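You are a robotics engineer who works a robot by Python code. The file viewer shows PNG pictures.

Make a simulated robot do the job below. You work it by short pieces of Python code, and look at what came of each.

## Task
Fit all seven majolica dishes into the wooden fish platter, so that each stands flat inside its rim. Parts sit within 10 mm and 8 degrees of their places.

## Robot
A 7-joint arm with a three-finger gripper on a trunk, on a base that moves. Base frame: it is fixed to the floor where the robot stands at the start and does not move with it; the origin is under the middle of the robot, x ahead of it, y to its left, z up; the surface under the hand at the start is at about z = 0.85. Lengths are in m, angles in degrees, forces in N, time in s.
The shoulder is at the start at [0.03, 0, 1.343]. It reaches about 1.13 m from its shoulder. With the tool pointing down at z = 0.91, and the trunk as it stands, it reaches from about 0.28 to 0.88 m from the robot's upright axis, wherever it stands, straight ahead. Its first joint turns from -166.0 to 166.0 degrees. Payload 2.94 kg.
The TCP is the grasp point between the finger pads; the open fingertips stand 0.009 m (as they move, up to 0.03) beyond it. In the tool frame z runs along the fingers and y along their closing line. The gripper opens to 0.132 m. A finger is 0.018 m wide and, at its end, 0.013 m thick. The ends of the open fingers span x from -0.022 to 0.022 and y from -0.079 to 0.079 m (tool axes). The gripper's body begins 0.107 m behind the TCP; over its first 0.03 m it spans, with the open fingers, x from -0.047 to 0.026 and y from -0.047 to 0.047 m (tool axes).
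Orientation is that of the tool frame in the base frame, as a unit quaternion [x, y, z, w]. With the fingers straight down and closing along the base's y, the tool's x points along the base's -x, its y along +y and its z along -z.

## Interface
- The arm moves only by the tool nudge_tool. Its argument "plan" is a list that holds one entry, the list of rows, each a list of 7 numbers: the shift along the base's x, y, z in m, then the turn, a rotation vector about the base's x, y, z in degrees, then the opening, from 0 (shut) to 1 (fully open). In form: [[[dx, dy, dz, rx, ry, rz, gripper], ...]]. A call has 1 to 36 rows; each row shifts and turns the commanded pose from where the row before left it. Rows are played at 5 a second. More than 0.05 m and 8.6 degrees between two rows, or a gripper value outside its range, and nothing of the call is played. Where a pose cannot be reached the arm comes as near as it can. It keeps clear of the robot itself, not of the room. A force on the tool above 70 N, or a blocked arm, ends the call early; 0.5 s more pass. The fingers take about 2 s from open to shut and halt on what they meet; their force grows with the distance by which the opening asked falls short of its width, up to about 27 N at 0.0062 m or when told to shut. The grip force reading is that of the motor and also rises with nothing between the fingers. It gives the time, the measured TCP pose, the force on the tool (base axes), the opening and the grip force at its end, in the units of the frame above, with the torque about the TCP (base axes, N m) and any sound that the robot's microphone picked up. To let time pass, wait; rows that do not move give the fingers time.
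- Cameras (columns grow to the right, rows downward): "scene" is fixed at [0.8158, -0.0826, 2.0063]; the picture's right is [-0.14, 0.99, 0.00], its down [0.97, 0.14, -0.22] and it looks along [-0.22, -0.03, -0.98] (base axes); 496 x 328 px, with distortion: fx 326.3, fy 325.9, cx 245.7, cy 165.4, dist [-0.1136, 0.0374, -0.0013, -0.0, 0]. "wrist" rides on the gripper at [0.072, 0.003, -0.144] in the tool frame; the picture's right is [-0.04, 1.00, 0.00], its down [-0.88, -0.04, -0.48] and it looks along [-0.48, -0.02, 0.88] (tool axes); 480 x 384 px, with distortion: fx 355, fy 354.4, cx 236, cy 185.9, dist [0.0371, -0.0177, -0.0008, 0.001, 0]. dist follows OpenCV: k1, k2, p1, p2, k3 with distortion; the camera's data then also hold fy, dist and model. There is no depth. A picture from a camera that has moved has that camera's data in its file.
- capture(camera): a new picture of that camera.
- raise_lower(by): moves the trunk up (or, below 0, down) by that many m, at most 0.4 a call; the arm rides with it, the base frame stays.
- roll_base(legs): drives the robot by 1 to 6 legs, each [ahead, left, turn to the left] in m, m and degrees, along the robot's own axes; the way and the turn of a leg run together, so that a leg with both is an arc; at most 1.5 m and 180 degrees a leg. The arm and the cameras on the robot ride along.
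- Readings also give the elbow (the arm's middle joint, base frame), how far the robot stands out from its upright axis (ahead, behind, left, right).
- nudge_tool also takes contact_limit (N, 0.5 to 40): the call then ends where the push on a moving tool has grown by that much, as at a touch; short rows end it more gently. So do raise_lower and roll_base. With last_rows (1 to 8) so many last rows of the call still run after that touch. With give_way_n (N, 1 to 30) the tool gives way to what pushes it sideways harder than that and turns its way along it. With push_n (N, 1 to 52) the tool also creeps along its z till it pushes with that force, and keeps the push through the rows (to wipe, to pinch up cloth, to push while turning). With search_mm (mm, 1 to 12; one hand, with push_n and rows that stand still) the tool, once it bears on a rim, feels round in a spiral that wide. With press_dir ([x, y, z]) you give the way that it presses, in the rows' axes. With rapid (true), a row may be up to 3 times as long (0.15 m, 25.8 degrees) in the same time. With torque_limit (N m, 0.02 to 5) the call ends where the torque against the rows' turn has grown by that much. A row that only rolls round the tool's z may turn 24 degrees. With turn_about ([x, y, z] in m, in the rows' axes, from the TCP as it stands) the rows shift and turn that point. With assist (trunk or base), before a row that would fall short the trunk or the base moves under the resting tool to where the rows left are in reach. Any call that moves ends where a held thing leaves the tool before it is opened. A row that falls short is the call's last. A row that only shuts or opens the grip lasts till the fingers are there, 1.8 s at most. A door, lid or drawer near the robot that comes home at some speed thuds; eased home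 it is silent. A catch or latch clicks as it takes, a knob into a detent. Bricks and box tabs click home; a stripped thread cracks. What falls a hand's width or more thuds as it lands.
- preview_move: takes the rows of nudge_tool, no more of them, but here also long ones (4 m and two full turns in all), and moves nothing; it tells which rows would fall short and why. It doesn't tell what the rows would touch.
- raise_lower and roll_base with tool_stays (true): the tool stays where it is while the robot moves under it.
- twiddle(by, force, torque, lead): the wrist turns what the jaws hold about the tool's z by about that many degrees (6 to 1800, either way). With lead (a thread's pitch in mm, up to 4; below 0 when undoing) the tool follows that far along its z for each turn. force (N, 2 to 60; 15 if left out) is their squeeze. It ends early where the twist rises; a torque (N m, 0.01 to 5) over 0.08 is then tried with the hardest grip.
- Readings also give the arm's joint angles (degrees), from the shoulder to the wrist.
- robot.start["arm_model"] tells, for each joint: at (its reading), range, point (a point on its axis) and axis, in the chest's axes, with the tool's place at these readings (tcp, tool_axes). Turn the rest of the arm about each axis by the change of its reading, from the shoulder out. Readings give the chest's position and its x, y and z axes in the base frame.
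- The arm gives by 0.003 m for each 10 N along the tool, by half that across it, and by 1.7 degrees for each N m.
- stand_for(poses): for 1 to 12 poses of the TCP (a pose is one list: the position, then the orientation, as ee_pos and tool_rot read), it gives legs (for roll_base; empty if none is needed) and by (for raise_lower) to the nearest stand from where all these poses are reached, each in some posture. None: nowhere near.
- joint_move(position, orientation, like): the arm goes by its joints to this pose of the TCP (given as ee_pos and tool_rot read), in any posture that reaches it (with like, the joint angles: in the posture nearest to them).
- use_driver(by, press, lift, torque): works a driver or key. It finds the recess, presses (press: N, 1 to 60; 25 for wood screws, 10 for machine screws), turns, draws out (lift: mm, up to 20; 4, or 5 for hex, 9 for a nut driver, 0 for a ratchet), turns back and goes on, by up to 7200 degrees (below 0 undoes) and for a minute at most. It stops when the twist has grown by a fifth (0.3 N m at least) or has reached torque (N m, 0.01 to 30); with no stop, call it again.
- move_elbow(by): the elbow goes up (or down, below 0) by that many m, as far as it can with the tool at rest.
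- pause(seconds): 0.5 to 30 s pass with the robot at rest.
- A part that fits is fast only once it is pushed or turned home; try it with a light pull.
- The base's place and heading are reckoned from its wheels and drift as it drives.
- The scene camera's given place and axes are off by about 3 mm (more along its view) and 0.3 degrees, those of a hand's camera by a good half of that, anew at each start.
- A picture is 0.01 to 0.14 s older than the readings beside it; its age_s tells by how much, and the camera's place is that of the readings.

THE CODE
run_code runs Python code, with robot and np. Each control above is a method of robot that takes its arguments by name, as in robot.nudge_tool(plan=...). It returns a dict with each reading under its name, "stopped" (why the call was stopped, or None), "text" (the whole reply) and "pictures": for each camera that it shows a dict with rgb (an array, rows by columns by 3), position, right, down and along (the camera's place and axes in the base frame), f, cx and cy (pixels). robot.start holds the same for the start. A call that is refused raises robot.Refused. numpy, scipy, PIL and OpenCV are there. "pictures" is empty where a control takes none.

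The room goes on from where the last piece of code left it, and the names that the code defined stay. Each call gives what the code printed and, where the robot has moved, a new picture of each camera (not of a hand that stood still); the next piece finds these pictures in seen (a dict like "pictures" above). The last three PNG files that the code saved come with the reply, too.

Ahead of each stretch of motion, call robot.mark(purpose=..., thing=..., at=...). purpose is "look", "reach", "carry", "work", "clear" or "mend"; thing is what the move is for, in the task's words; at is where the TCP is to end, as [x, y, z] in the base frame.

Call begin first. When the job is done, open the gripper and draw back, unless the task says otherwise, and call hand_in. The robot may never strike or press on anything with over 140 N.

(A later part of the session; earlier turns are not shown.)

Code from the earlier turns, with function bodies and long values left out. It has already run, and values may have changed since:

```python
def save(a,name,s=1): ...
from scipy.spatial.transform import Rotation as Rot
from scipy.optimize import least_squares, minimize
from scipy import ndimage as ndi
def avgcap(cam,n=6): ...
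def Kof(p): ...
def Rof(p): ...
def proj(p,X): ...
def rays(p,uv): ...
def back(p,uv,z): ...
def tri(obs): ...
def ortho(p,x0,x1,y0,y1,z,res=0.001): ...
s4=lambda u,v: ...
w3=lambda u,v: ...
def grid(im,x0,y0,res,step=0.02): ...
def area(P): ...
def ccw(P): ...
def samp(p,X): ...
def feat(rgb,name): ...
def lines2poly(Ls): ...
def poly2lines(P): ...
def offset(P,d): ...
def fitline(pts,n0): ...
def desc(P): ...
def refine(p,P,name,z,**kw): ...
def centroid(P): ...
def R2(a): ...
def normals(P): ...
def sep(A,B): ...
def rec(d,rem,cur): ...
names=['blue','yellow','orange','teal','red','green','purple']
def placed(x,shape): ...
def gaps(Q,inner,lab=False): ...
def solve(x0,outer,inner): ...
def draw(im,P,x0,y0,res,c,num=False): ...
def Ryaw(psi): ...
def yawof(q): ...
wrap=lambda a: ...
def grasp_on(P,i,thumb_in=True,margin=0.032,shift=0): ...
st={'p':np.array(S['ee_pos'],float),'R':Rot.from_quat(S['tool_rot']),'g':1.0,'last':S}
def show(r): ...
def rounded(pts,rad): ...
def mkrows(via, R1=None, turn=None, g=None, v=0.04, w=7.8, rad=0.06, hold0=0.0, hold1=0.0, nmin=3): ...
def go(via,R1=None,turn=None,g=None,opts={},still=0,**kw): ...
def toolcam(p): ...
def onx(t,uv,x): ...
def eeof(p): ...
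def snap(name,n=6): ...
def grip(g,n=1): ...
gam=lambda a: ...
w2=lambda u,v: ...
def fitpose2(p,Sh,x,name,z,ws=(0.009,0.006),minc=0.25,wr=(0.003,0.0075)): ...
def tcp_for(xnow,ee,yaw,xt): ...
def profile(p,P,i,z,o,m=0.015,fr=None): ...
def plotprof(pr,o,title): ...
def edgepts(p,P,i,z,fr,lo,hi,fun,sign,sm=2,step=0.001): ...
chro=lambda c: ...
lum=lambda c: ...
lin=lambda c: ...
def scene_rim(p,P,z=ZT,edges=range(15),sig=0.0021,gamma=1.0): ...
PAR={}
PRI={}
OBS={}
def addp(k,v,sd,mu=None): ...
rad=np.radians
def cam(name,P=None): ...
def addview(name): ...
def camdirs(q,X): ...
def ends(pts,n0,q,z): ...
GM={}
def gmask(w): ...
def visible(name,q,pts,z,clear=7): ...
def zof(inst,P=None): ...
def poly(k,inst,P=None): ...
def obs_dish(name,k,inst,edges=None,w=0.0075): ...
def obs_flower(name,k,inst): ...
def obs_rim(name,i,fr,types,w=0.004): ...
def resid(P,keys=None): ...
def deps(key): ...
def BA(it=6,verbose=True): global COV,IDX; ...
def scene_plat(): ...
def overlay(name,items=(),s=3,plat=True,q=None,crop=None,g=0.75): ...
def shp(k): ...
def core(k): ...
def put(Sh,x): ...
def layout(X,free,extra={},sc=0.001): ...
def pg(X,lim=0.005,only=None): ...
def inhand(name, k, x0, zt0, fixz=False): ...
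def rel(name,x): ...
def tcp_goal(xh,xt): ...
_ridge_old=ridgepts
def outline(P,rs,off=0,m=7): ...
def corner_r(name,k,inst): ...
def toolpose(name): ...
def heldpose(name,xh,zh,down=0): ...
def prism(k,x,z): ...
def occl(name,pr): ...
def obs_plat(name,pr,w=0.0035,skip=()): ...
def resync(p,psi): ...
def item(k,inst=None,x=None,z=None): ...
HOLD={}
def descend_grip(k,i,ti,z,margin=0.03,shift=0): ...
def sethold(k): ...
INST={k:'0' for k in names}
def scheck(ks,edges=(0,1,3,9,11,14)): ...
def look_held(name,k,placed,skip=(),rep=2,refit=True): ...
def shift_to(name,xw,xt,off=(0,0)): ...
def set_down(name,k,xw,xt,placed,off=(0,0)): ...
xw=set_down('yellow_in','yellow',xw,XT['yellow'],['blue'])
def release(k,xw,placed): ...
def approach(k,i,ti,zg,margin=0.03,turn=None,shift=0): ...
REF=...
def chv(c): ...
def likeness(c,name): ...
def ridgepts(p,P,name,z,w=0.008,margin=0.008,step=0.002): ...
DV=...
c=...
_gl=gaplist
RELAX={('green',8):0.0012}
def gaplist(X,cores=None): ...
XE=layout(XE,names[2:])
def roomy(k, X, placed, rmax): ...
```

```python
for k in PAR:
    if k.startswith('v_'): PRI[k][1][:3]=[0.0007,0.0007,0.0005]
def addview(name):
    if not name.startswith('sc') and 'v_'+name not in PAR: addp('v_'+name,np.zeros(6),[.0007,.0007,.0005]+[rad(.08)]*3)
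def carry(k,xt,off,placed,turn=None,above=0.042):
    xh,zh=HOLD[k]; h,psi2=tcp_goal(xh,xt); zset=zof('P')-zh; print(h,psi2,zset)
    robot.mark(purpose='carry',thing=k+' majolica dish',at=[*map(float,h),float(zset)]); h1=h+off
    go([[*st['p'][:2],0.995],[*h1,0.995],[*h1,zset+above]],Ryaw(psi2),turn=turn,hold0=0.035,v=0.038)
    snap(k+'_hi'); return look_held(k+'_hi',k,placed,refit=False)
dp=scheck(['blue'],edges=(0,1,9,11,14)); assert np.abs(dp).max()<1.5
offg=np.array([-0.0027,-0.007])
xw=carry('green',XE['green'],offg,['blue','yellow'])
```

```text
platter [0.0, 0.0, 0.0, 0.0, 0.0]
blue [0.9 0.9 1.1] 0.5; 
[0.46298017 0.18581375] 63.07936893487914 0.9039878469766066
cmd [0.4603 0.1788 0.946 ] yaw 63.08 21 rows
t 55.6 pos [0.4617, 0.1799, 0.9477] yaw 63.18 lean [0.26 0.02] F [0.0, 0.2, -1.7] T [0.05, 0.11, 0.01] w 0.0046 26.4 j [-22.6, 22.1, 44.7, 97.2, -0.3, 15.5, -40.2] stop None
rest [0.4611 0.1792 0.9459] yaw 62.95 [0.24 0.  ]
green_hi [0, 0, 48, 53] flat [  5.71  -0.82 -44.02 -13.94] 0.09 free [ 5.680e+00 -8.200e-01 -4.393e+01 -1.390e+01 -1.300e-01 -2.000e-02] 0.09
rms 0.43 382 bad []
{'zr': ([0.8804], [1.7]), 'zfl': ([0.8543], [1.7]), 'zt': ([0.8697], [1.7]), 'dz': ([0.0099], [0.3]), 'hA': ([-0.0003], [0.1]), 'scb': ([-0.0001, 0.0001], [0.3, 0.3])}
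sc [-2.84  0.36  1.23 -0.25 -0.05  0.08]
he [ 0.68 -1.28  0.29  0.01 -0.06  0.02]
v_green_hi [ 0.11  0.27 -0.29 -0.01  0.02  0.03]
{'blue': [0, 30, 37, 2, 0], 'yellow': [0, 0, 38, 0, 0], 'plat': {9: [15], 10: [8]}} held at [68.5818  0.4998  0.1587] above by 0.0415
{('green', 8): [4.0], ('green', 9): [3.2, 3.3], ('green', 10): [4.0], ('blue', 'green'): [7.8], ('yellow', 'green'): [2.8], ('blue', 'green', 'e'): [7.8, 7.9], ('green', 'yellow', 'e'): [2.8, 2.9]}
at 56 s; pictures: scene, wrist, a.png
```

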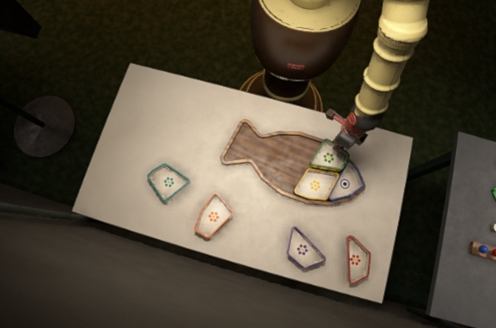

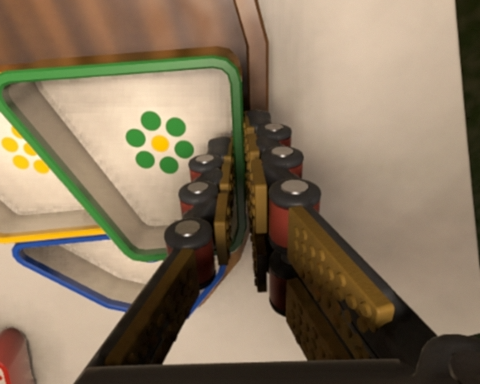

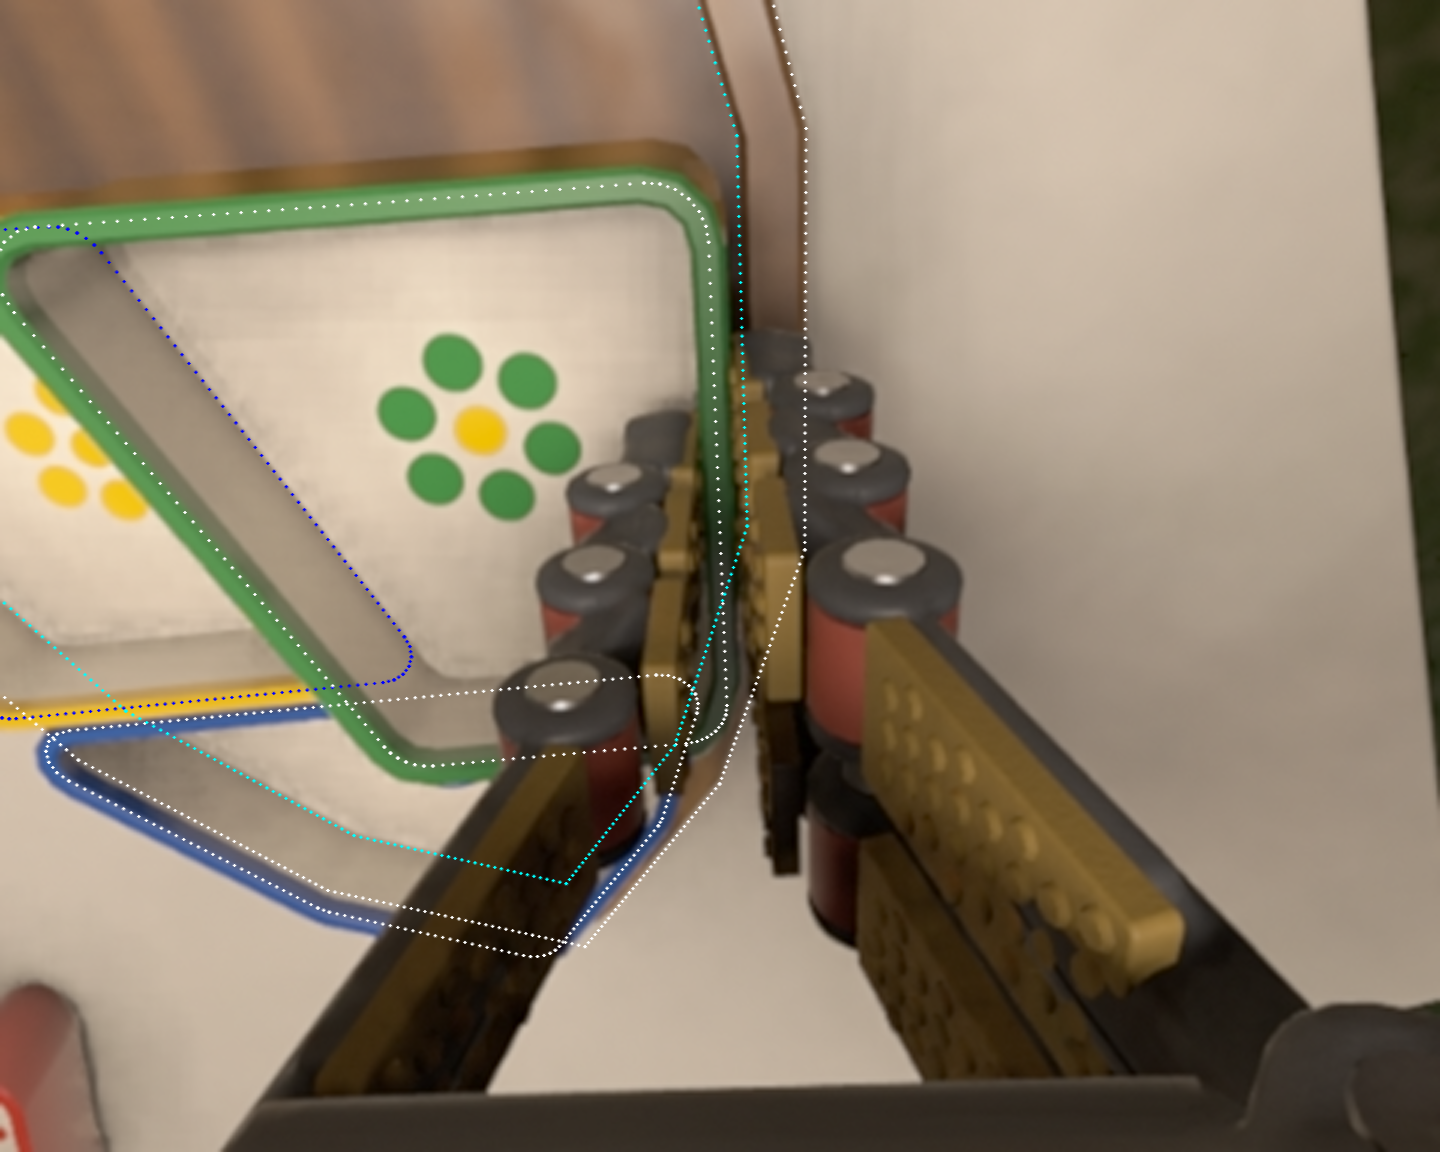

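```python
def lower(k,xw,xt,off,placed,rest=0.005,use=True):
    d,da=shift_to(k+'_hi',xw,xt,off) if use else (np.zeros(2),0); assert np.linalg.norm(d)<0.007 and abs(da)<2.5
    t=st['p'][:2]+d; zset=zof('P')-HOLD[k][1]; R1=Rot.from_euler('z',da,degrees=True)*st['R']
    r=go([[*t,zset+0.037],[*t,zset+rest]],R1,v=0.005,hold1=0.03,opts=dict(contact_limit=6))
    p=snap(k+'_in')
    if r['stopped']: st['p']=p['ee'].copy(); st['R']=R1
    return look_held(k+'_in',k,placed,refit=False)
xw=lower('green',xw,XE['green'],offg,['blue','yellow'],use=False)
for k in ['blue','yellow']: XE[k]=PAR['po_'+k+'P0']
XE=layout(XE,names[2:]); pg(XE,only='green')
XT=layout(XE,names[2:],{k:0.0005 for k in ['orange','teal','red']}); pg(XT,only='green'); shift_to('green_in',xw,XT['green'])
```

```text
cmd [0.4603 0.1788 0.9093] yaw 63.08 10 rows
t 58.5 pos [0.4611, 0.1785, 0.9091] yaw 63.03 lean [0.35 0.08] F [-0.9, -0.1, -2.2] T [0.08, 0.06, -0.03] w 0.0046 25.4 j [-22.5, 26.5, 46.3, 94.3, -0.6, 12.4, -39.9] stop None
rest [0.4586 0.1785 0.9076] yaw 62.96 [ 0.19 -0.06]
green_in [0, 0, 50, 32] flat [  5.62  -0.74 -44.25 -13.94] 0.12 free [ 5.63e+00 -7.40e-01 -4.42e+01 -1.39e+01 -3.00e-02 -4.00e-02] 0.12
rms 0.44 400 bad []
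{'zr': ([0.8804], [1.7]), 'zfl': ([0.8542], [1.7]), 'zt': ([0.8695], [1.7]), 'dz': ([0.01], [0.3]), 'hA': ([-0.0004], [0.1]), 'scb': ([-0.0002, 0.0001], [0.3, 0.3])}
sc [-2.8   0.31  1.45 -0.24 -0.05  0.09]
he [ 0.76 -1.61  0.31 -0.03 -0.06 -0.  ]
v_green_in [ 1.01 -0.21 -0.22 -0.01 -0.    0.  ]
{'blue': [15, 50, 34, 0, 8], 'yellow': [0, 0, 36, 51, 0], 'plat': {8: [0, 7], 9: [9], 10: [9]}} held at [68.5681  0.4983  0.1575] above by 0.0032
{('green', 8): [4.0], ('green', 9): [2.8, 2.9], ('green', 10): [3.2], ('yellow', 'green'): [4.0], ('green', 'yellow', 'e'): [4.0, 4.0]}
{('green', 8): [0.6], ('green', 9): [1.9, 2.2], ('green', 10): [4.8], ('blue', 'green'): [1.3], ('yellow', 'green'): [1.0], ('orange', 'green'): [0.8], ('teal', 'green'): [1.5], ('blue', 'green', 'e'): [1.3, 1.3], ('green', 'yellow', 'e'): [1.0, 1.3], ('green', 'orange', 'e'): [1.8, 0.8]}
{('green', 8): [0.4], ('green', 9): [1.8, 2.2], ('green', 10): [5.0], ('blue', 'green'): [0.7], ('yellow', 'green'): [0.7], ('orange', 'green'): [0.9], ('teal', 'green'): [2.0], ('blue', 'green', 'e'): [0.8, 0.7], ('green', 'yellow', 'e'): [0.7, 1.2], ('green', 'orange', 'e'): [1.8, 0.9]}
shift [3.1 7.9] 0.34
at 59 s; pictures: scene, wrist, a.png
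```

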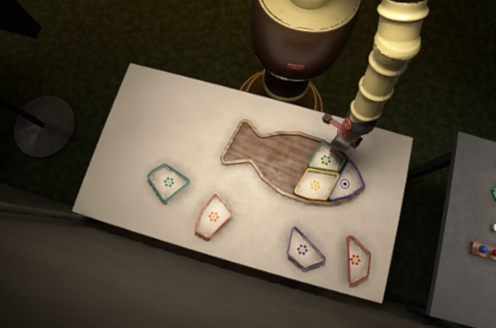

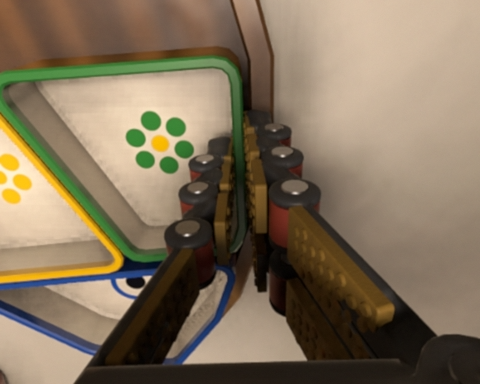

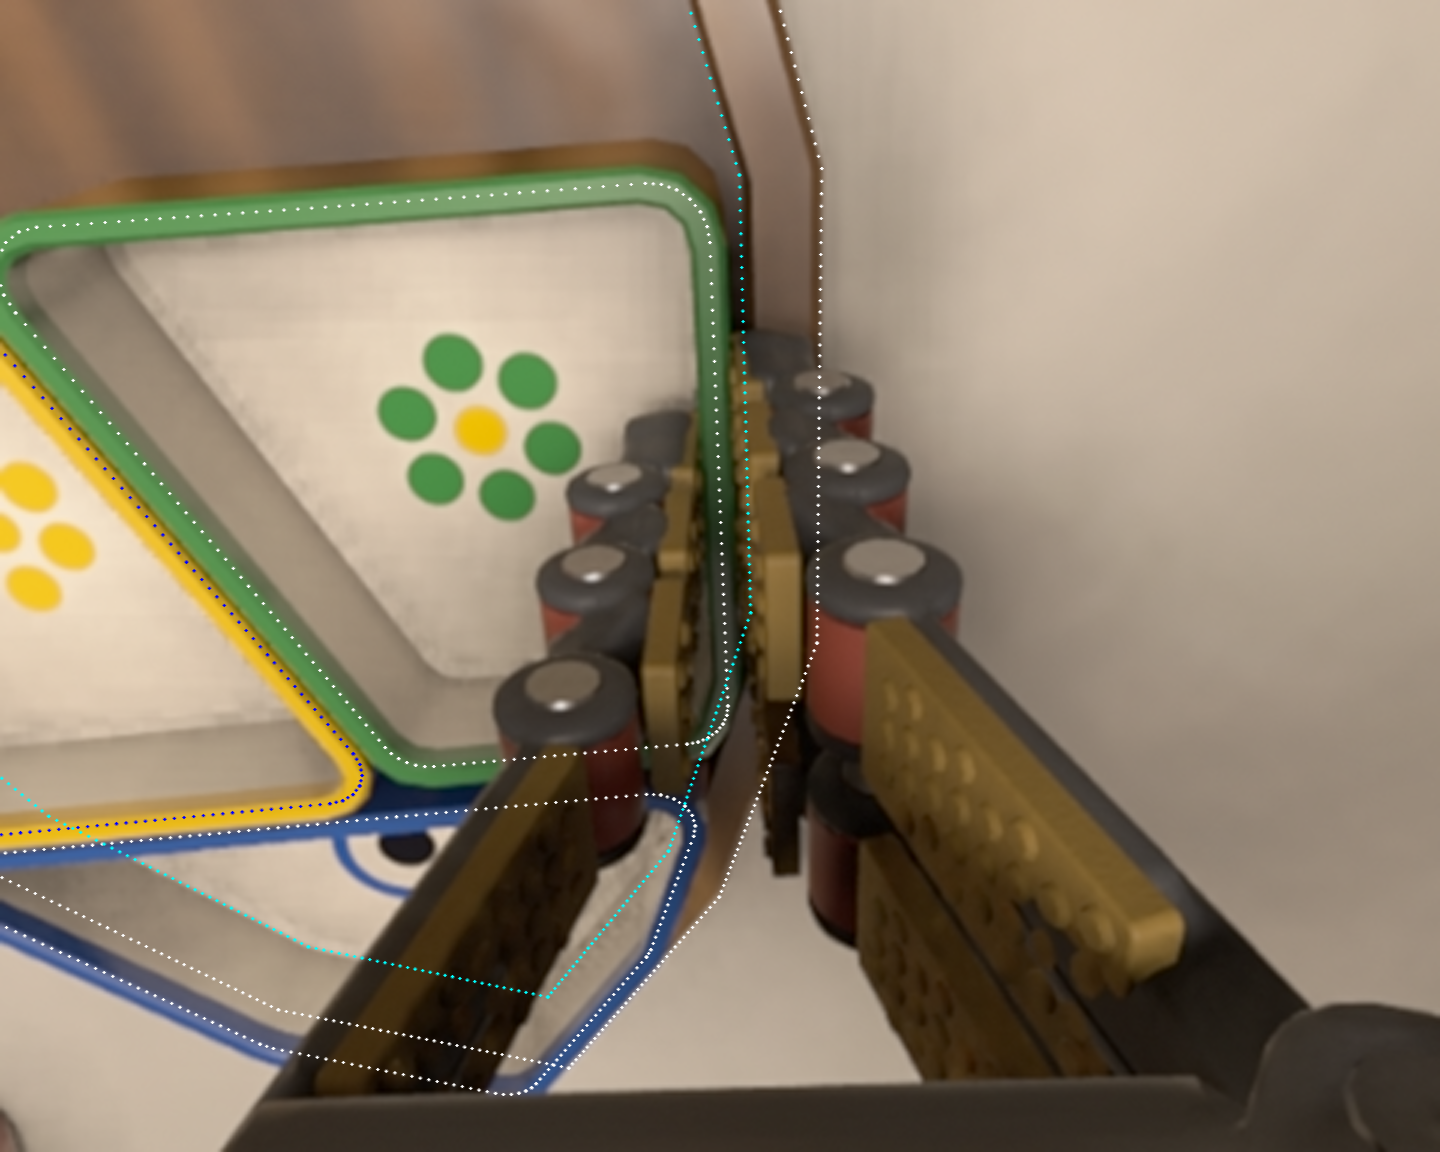

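```python
xw=set_down('green_in','green',xw,XT['green'],['blue','yellow'],off=(-0.0005,-0.0002))
```

```text
shift [2.6 7.7] 0.34
cmd [0.4629 0.1865 0.905 ] yaw 63.42 8 rows
t 60.3 pos [0.4638, 0.1854, 0.9057] yaw 63.50 lean [0. 0.] F [-0.8, 0.2, -2.5] T [0.03, 0.05, 0.0] w 0.0046 25.4 j [-23.1, 27.4, 46.0, 93.3, -0.3, 12.9, -40.1] stop None
    mean force: [-0.56, 0.03, -1.82]
rest [0.4628 0.1845 0.9043] yaw 63.44 [ 0.05 -0.07]
green_set [0, 0, 48, 54] flat [  5.15  -0.76 -44.75 -13.94] 0.17 free [  5.68  -0.65 -44.52 -13.92   0.16  -1.26] 0.07
rms 0.43 416 bad []
{'zr': ([0.8804], [1.7]), 'zfl': ([0.8542], [1.7]), 'zt': ([0.8695], [1.7]), 'dz': ([0.01], [0.3]), 'hA': ([-0.0004], [0.1]), 'scb': ([-0.0002, 0.0001], [0.3, 0.3])}
sc [-2.75  0.4   1.26 -0.25 -0.05  0.1 ]
he [ 0.67 -1.6   0.29 -0.03 -0.05 -0.01]
v_green_set [-0.13  0.37 -0.01  0.02  0.02 -0.  ]
{'blue': [8, 48, 30, 0, 0], 'yellow': [0, 0, 33, 47, 0], 'plat': {8: [0, 10], 9: [12], 10: [5]}} held at [69.0479  0.5015  0.1645] above by 0.0
{('green', 8): [0.9], ('green', 9): [2.0, 2.7], ('green', 10): [5.1], ('blue', 'green'): [1.6], ('yellow', 'green'): [0.7], ('blue', 'green', 'e'): [1.7, 1.6], ('green', 'yellow', 'e'): [0.7, 1.2]}
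at 60 s; pictures: scene, wrist, a.png
```

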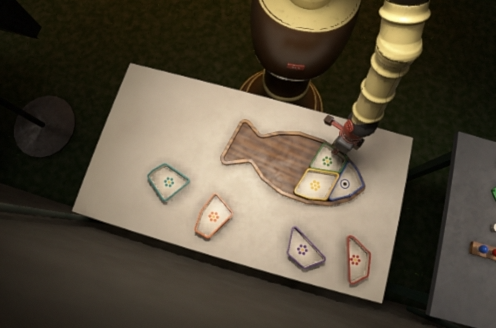

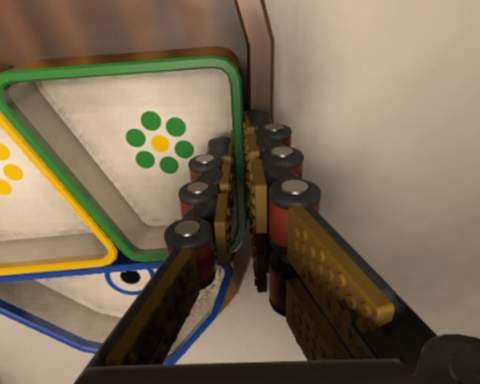

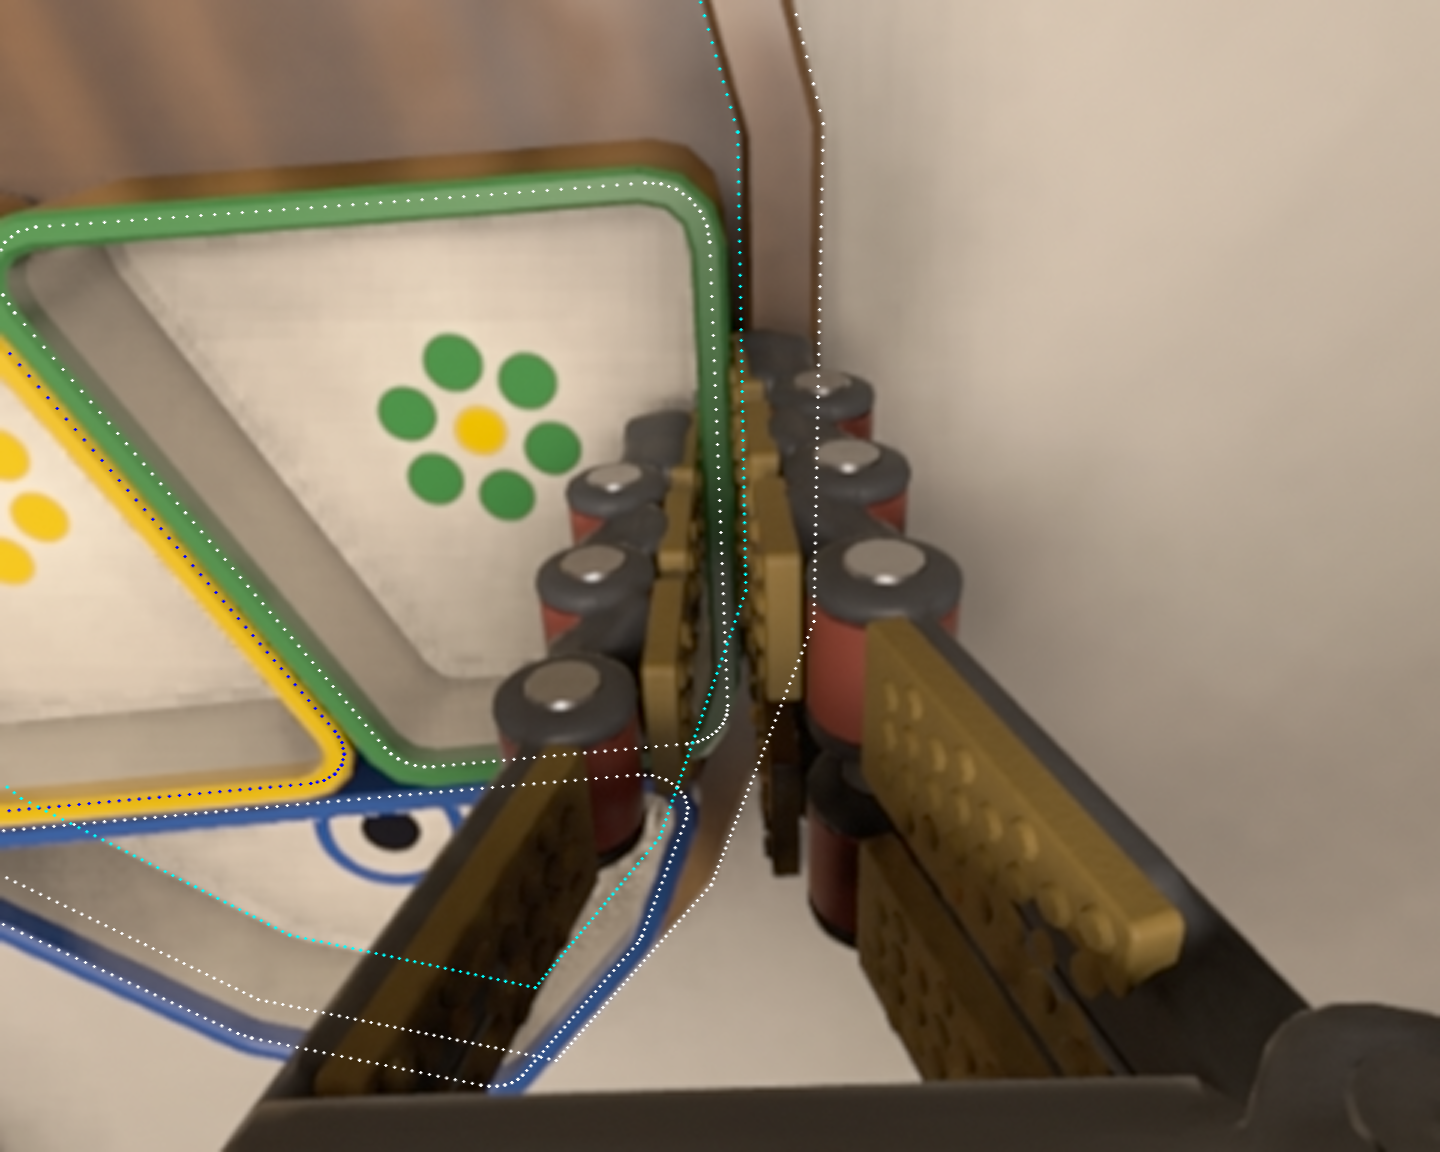

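```python
r=go([st['p']+[0.0001,0.0013,-0.0014]],v=0.002,still=3)
snap('green_set2'); xw=look_held('green_set2','green',['blue','yellow'],refit=False)
```

```text
cmd [0.463  0.1878 0.9036] yaw 63.42 6 rows
t 61.6 pos [0.4635, 0.1872, 0.9059] yaw 63.50 lean [ 0.18 -0.29] F [0.0, -0.1, -0.6] T [0.0, 0.01, -0.03] w 0.0046 25.4 j [-23.4, 27.6, 46.0, 93.2, -0.9, 12.9, -39.2] stop None
    mean force: [-0.53, -0.21, 0.02]
rest [0.4628 0.1869 0.9027] yaw 63.42 [ 0.1  -0.22]
green_set2 [0, 0, 50, 54] flat [  5.25  -0.68 -45.32 -13.94] 0.17 free [  5.63  -0.6  -45.05 -13.87   0.06  -0.98] 0.13
rms 0.43 430 bad []
{'zr': ([0.8803], [1.7]), 'zfl': ([0.8542], [1.7]), 'zt': ([0.8695], [1.7]), 'dz': ([0.01], [0.3]), 'hA': ([-0.0004], [0.1]), 'scb': ([-0.0002, 0.0001], [0.3, 0.3])}
sc [-2.74  0.48  1.29 -0.25 -0.05  0.09]
he [ 0.73 -1.58  0.3  -0.03 -0.06 -0.01]
v_green_set2 [-0.04 -0.21  0.36  0.   -0.02 -0.01]
{'blue': [1, 50, 29, 0, 0], 'yellow': [0, 0, 32, 45, 0], 'plat': {8: [0, 11], 9: [13], 10: [5]}} held at [69.0145  0.5017  0.1662] above by -0.001
{('green', 8): [-0.1], ('green', 9): [1.4, 2.0], ('green', 10): [4.9], ('blue', 'green'): [0.0], ('yellow', 'green'): [0.5], ('blue', 'green', 'e'): [0.1, 0.0], ('green', 'yellow', 'e'): [0.5, 1.0]}
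at 62 s; pictures: scene, wrist, a.png
```

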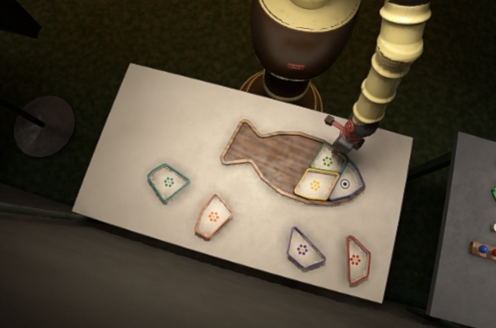

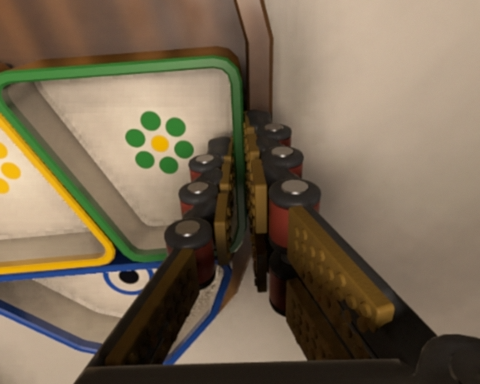

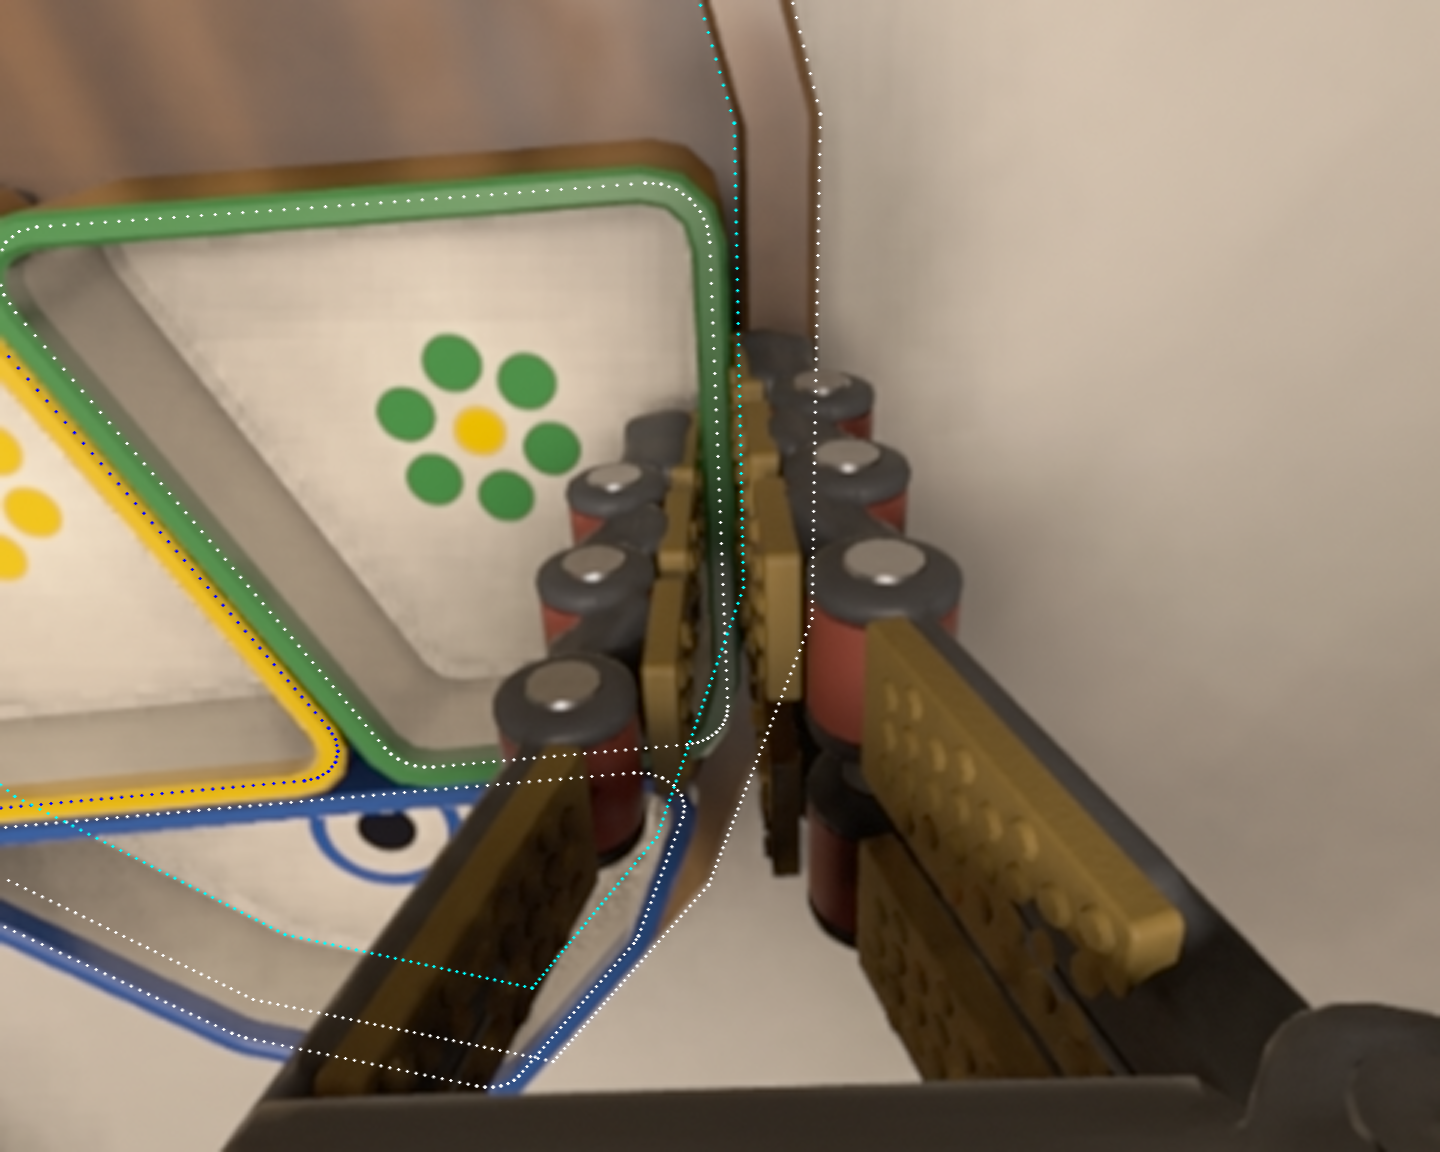

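```python
release('green',xw,['blue','yellow'])
approach('teal',0,True,0.891)
scheck(['blue','green','orange','red','purple'],edges=(0,1,11,12,14))
```

```text
t 62.6 pos [0.4622, 0.186, 0.906] yaw 63.50 lean [ 0.12 -0.19] F [0.1, -0.6, 0.1] T [-0.01, 0.02, -0.02] w 0.026 0.0 j [-23.4, 27.7, 45.9, 93.1, -1.0, 13.0, -39.1] stop None
    mean force: [-0.43, -0.03, 0.6]
rest [0.4634 0.1873 0.9026] yaw 63.26 [ 0.12 -0.25]
rms 0.43 454 bad []
{'zr': ([0.8804], [1.7]), 'zfl': ([0.8542], [1.7]), 'zt': ([0.8696], [1.7]), 'dz': ([0.0101], [0.3]), 'hA': ([-0.0004], [0.1]), 'scb': ([-0.0002, 0.0001], [0.3, 0.3])}
sc [-2.72  0.48  1.39 -0.25 -0.05  0.09]
he [ 0.83 -1.62  0.32 -0.03 -0.08 -0.01]
v_green_rel [-0.03 -0.39 -0.38 -0.02  0.04  0.01]
{'blue': [16, 39, 28, 0, 24], 'yellow': [0, 0, 32, 45, 0], 'green': [3, 28, 48, 54], 'plat': {8: [0, 30], 9: [11], 10: [5]}} [-0.11586159  0.19763691  0.03127494]
{('green', 8): [0.2], ('green', 9): [2.0, 2.1], ('blue', 'green'): [-0.2], ('yellow', 'green'): [0.2], ('blue', 'green', 'e'): [-0.2, -0.1], ('green', 'yellow', 'e'): [0.3, 0.2]}
[ 0.69194123 -0.35223651] -41.743892728154094 0.0
cmd [ 0.6919 -0.3522  0.95  ] yaw -41.74 20 rows
t 67.8 pos [0.6931, -0.354, 0.9516] yaw -41.47 lean [-0.48 -0.31] F [1.1, 0.7, -0.4] T [-0.03, -0.01, -0.02] w 0.026 0.0 j [28.0, 56.1, 22.8, 53.7, -0.6, 47.2, 13.8] stop None
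rest [ 0.6939 -0.3541  0.9501] yaw -41.46 [-0.39 -0.31]
rms 0.43 462 bad []
{'zr': ([0.8803], [1.7]), 'zfl': ([0.8542], [1.7]), 'zt': ([0.8695], [1.7]), 'dz': ([0.0101], [0.3]), 'hA': ([-0.0004], [0.1]), 'scb': ([-0.0002, 0.0001], [0.3, 0.3])}
sc [-3.07  0.02  1.64 -0.24 -0.07  0.08]
he [ 0.82 -1.55  0.32 -0.03 -0.07  0.01]
v_teal_pre [-0.09  0.86  0.01  0.04  0.01 -0.01]
[57, 57, 25, 6, 21]  <0:85.6> 117.1 <1:73.2> 112.6 <2:115.9> 49.5 <3:165.8> 27.2 <4:99.6> 113.5  A=108.0
platter [0.0, 0.0, 0.0, 0.0, 0.0]
blue [1.3 0.5 2. ] 0.5; green [-0.1 -0.1  0.2] 0.7; orange [-0.2  1.1 -0.3] 0.5; red [-0.1 -0.2  0.1] 0.3; purple [-0.3  0.  -0.2] 0.2;
at 68 s; pictures: scene, wrist, b.png, a.png
```

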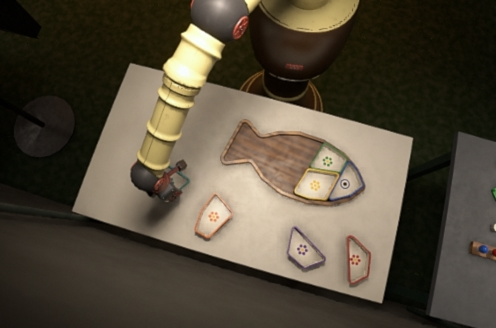

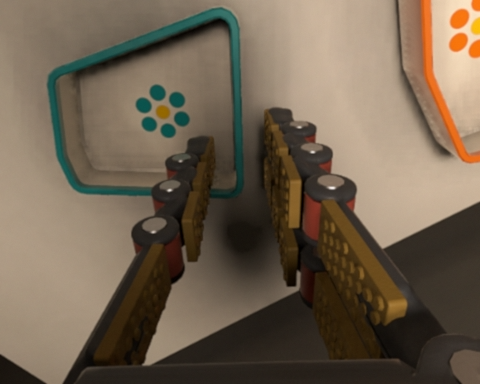

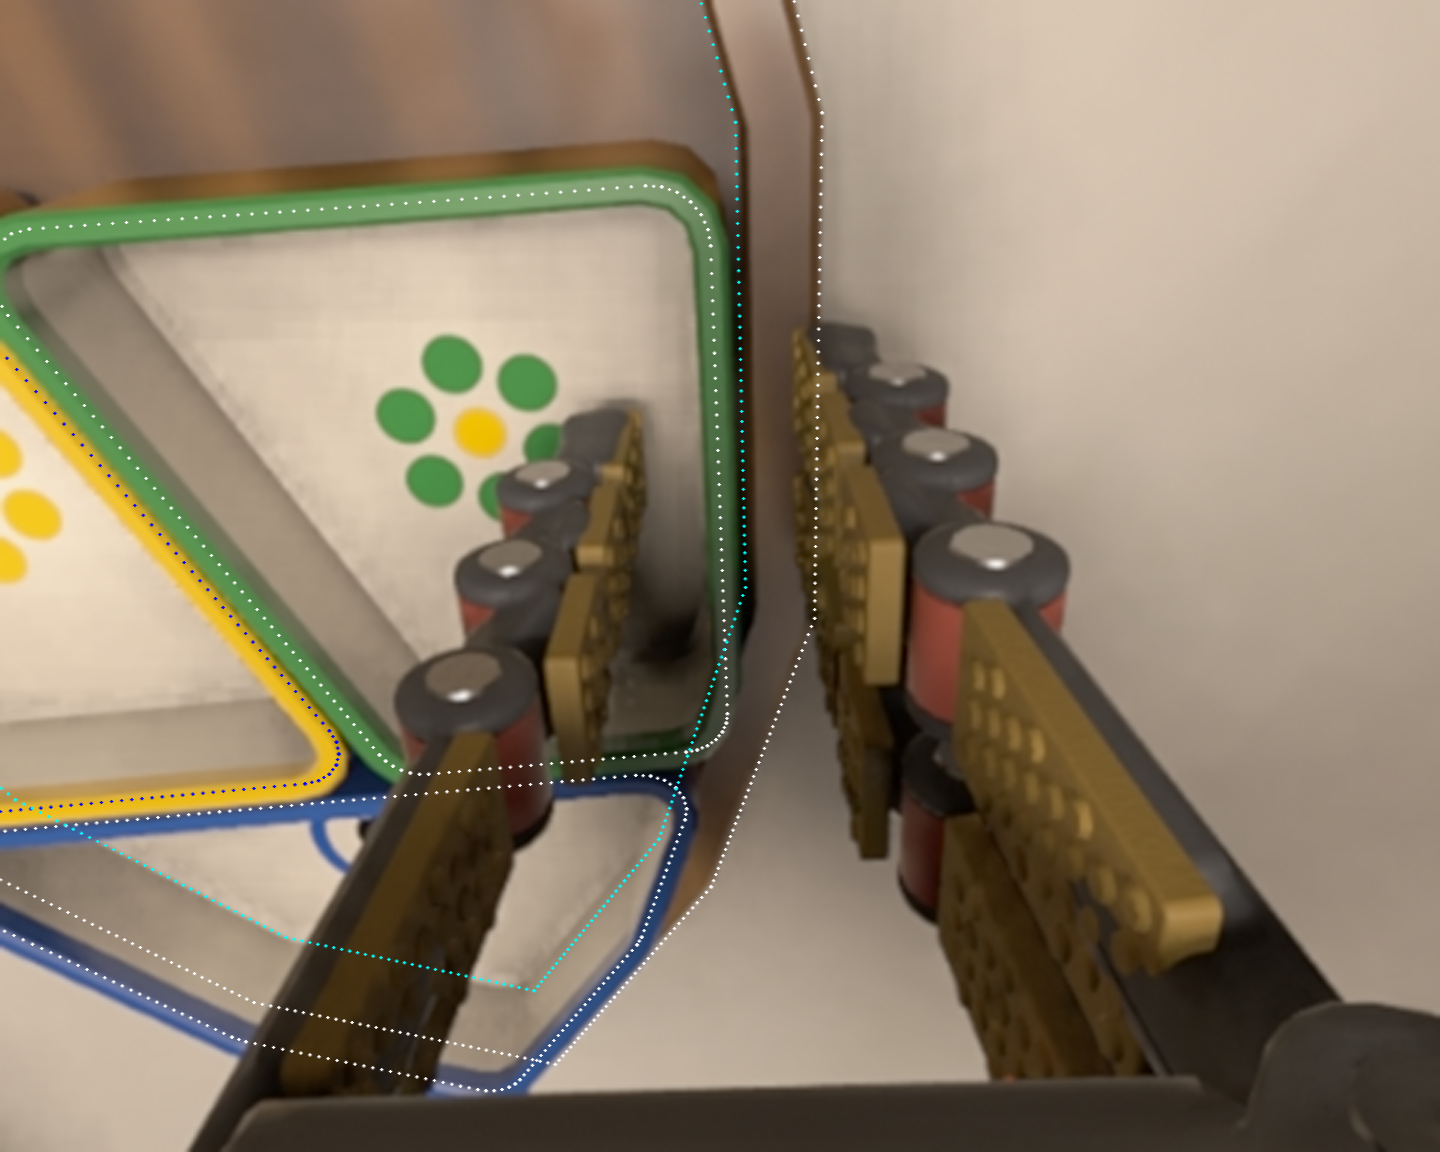

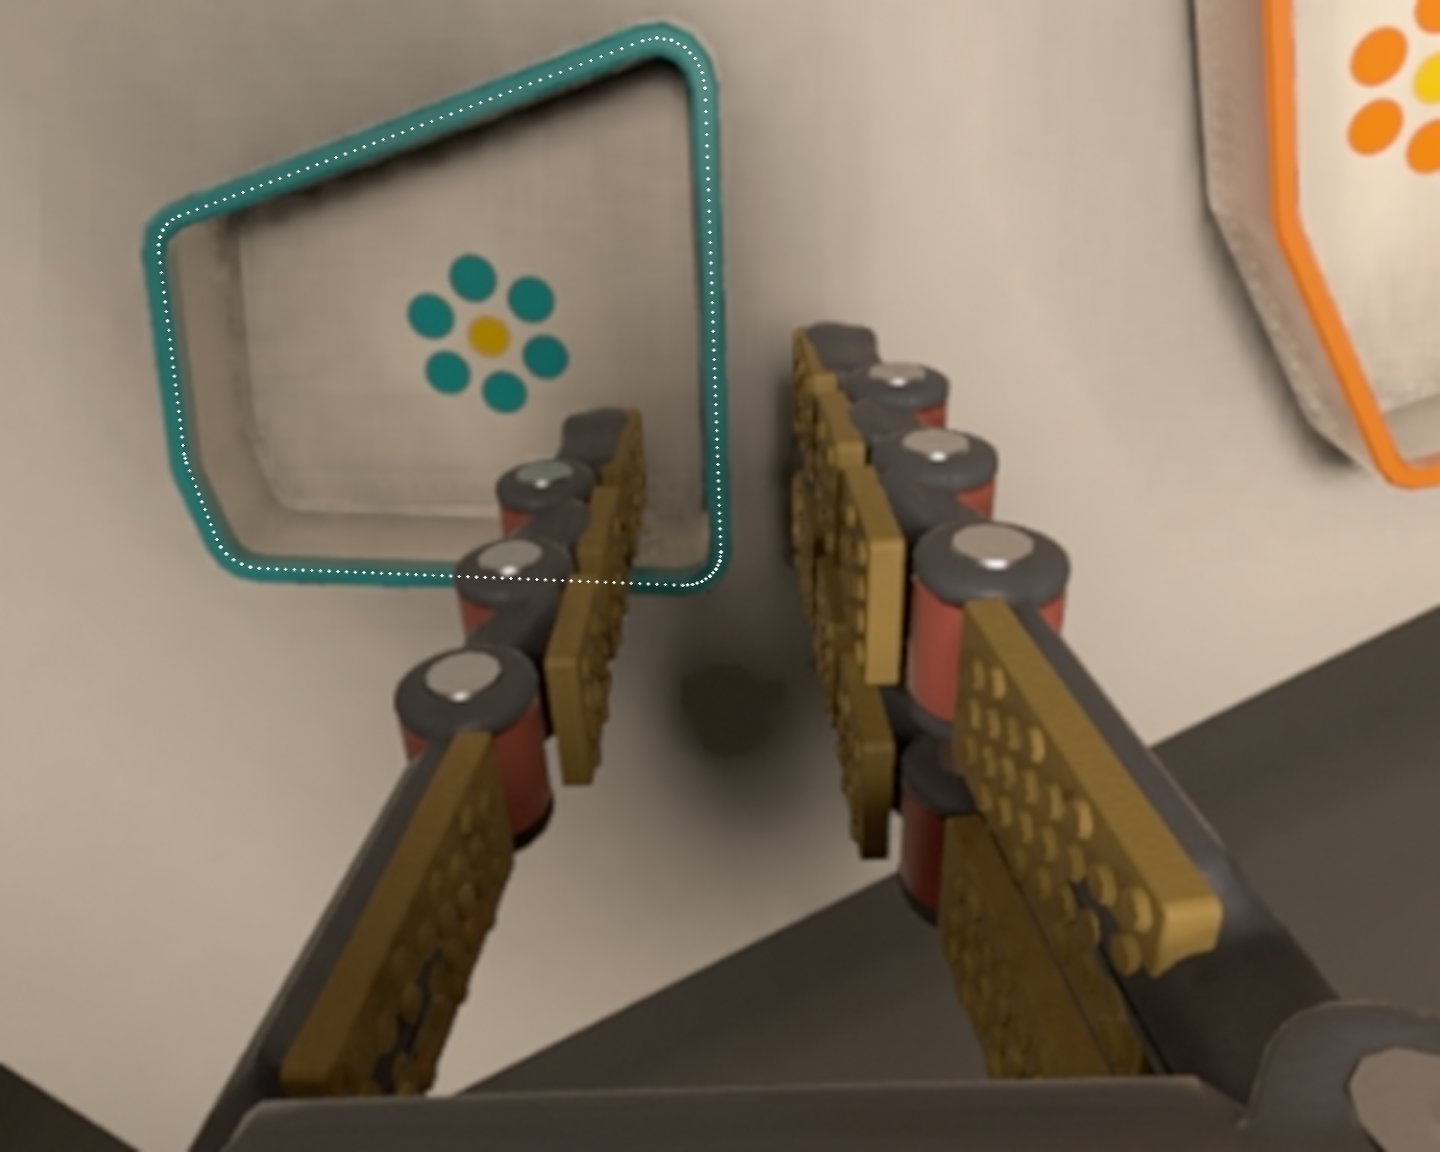

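```python
obs_dish('teal_pre','orange','0')
descend_grip('teal',0,True,0.893)
save(overlay('teal_grip',[item('teal','2')]),'a.png')
placedL=['blue','yellow','green']
def relayout(extra={}):
    global XE
    for k in placedL: XE[k]=PAR['po_'+k+INST[k]]
    free=[k for k in names if k not in placedL]; XE=layout(XE,free); return layout(XE,free,extra) if extra else XE
XT=relayout({'orange':0.0007,'red':0.0007}); pg(XE); pg(XT,only='teal')
roomy('teal',XT,placedL,0.006)
```

```text
cmd [ 0.6906 -0.3521  0.893 ] yaw -41.81 6 rows
t 69.3 pos [0.6934, -0.354, 0.8936] yaw -41.47 lean [-0.48 -0.31] F [-0.2, 0.5, -0.1] T [-0.02, -0.02, 0.0] w 0.026 0.1 j [28.0, 61.8, 23.0, 50.5, -0.6, 44.6, 13.8] stop None
rest [ 0.6924 -0.3523  0.8926] yaw -41.47 [-0.36 -0.27]
[53, 57, 0, 8, 25]
{0: [1.2, 1.1], 1: [-0.2, -0.2], 3: [-0.6, -0.9], 4: [0.2, -0.2]}
t 70.7 pos [0.6937, -0.3543, 0.8935] yaw -41.37 lean [-0.08 -0.21] F [0.4, 0.2, -1.1] T [-0.07, -0.05, 0.01] w 0.0045 26.0 j [28.2, 61.6, 23.1, 50.7, -0.2, 44.1, 13.4] stop None
    mean force: [0.04, -0.01, -0.14]
rest [ 0.6921 -0.354   0.8919] yaw -41.57 [ 0.05 -0.22]
rms 0.43 482 bad []
{'zr': ([0.8803], [1.7]), 'zfl': ([0.8541], [1.7]), 'zt': ([0.8695], [1.7]), 'dz': ([0.0101], [0.3]), 'hA': ([-0.0004], [0.1]), 'scb': ([-0.0002, 0.0001], [0.3, 0.3])}
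sc [-2.7   0.12  1.42 -0.24 -0.05  0.09]
he [ 0.81 -1.6   0.3  -0.04 -0.06  0.01]
v_teal_pre [ 0.04  1.1   0.21  0.05  0.   -0.01]
v_teal_low [-0.42 -0.59 -0.16 -0.01  0.02 -0.02]
v_teal_grip [ 0.    0.    0.23 -0.01 -0.01 -0.  ]
[[52, 57, 0, 7, 25], [11, 57, 0, 7, 36]]  <0:86.0> 116.5 <1:73.3> 112.7 <2:115.9> 51.4 <3:163.7> 25.7 <4:101.2> 113.1  A=107.9 [ 0.3347827  -0.36164292 -1.177829  ]
teal_grip [11, 57, 0, 7, 36] flat [ 42.13  -1.06 -52.24 -11.86] 0.11 free [ 42.18  -0.9  -52.42 -12.27  -0.18   0.14] 0.09
{('blue', 4): [1.2], ('blue', 5): [2.0, 2.3], ('blue', 6): [1.8, 2.4], ('blue', 7): [1.0, 1.1], ('blue', 8): [0.2, 0.6], ('yellow', 3): [1.6, 2.4], ('yellow', 4): [1.4, 1.6], ('orange', 10): [0.8, 1.6], ('orange', 11): [1.9, 2.8], ('teal', 2): [2.3, 2.6], ('teal', 3): [1.2, 1.7], ('red', 1): [3.1, 3.2], ('red', 2): [0.5], ('red', 11): [3.7], ('red', 12): [0.6, 2.0], ('green', 8): [0.2], ('green', 9): [1.9, 2.1], ('purple', 0): [1.0, 1.0], ('purple', 13): [0.9, 1.2], ('purple', 14): [0.9, 1.0], ('blue', 'yellow'): [0.1], ('blue', 'green'): [-0.1], ('yellow', 'teal'): [1.6], ('yellow', 'green'): [0.2], ('orange', 'teal'): [1.4], ('orange', 'red'): [1.3], ('orange', 'green'): [1.2], ('teal', 'red'): [1.4], ('teal', 'green'): [3.0], ('red', 'purple'): [1.9], ('blue', 'green', 'e'): [-0.1, -0.1], ('blue', 'yellow', 'e'): [0.3, 0.1], ('green', 'yellow', 'e'): [0.3, 0.2], ('green', 'orange', 'e'): [1.7, 1.2], ('yellow', 'teal', 'e'): [1.6, 1.6], ('teal', 'orange', 'e'): [1.4, 1.4], ('red', 'teal', 'e'): [1.4, 1.7], ('red', 'orange', 'e'): [1.3, 2.1], ('red', 'purple', 'e'): [1.9, 3.3]}
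{('teal', 2): [2.1, 2.4], ('teal', 3): [0.8, 1.3], ('yellow', 'teal'): [0.9], ('orange', 'teal'): [1.6], ('teal', 'red'): [1.4], ('teal', 'green'): [2.4], ('yellow', 'teal', 'e'): [1.1, 0.9], ('teal', 'orange', 'e'): [1.6, 1.7], ('red', 'teal', 'e'): [1.4, 2.3]}
roomy [-5.5 -2.5]
{('teal', 2): [5.5, 5.8], ('teal', 3): [5.7, 6.1], ('yellow', 'teal'): [5.5], ('green', 'teal'): [7.1], ('yellow', 'teal', 'e'): [5.7, 5.5]}
at 71 s; pictures: scene, wrist, a.png
```

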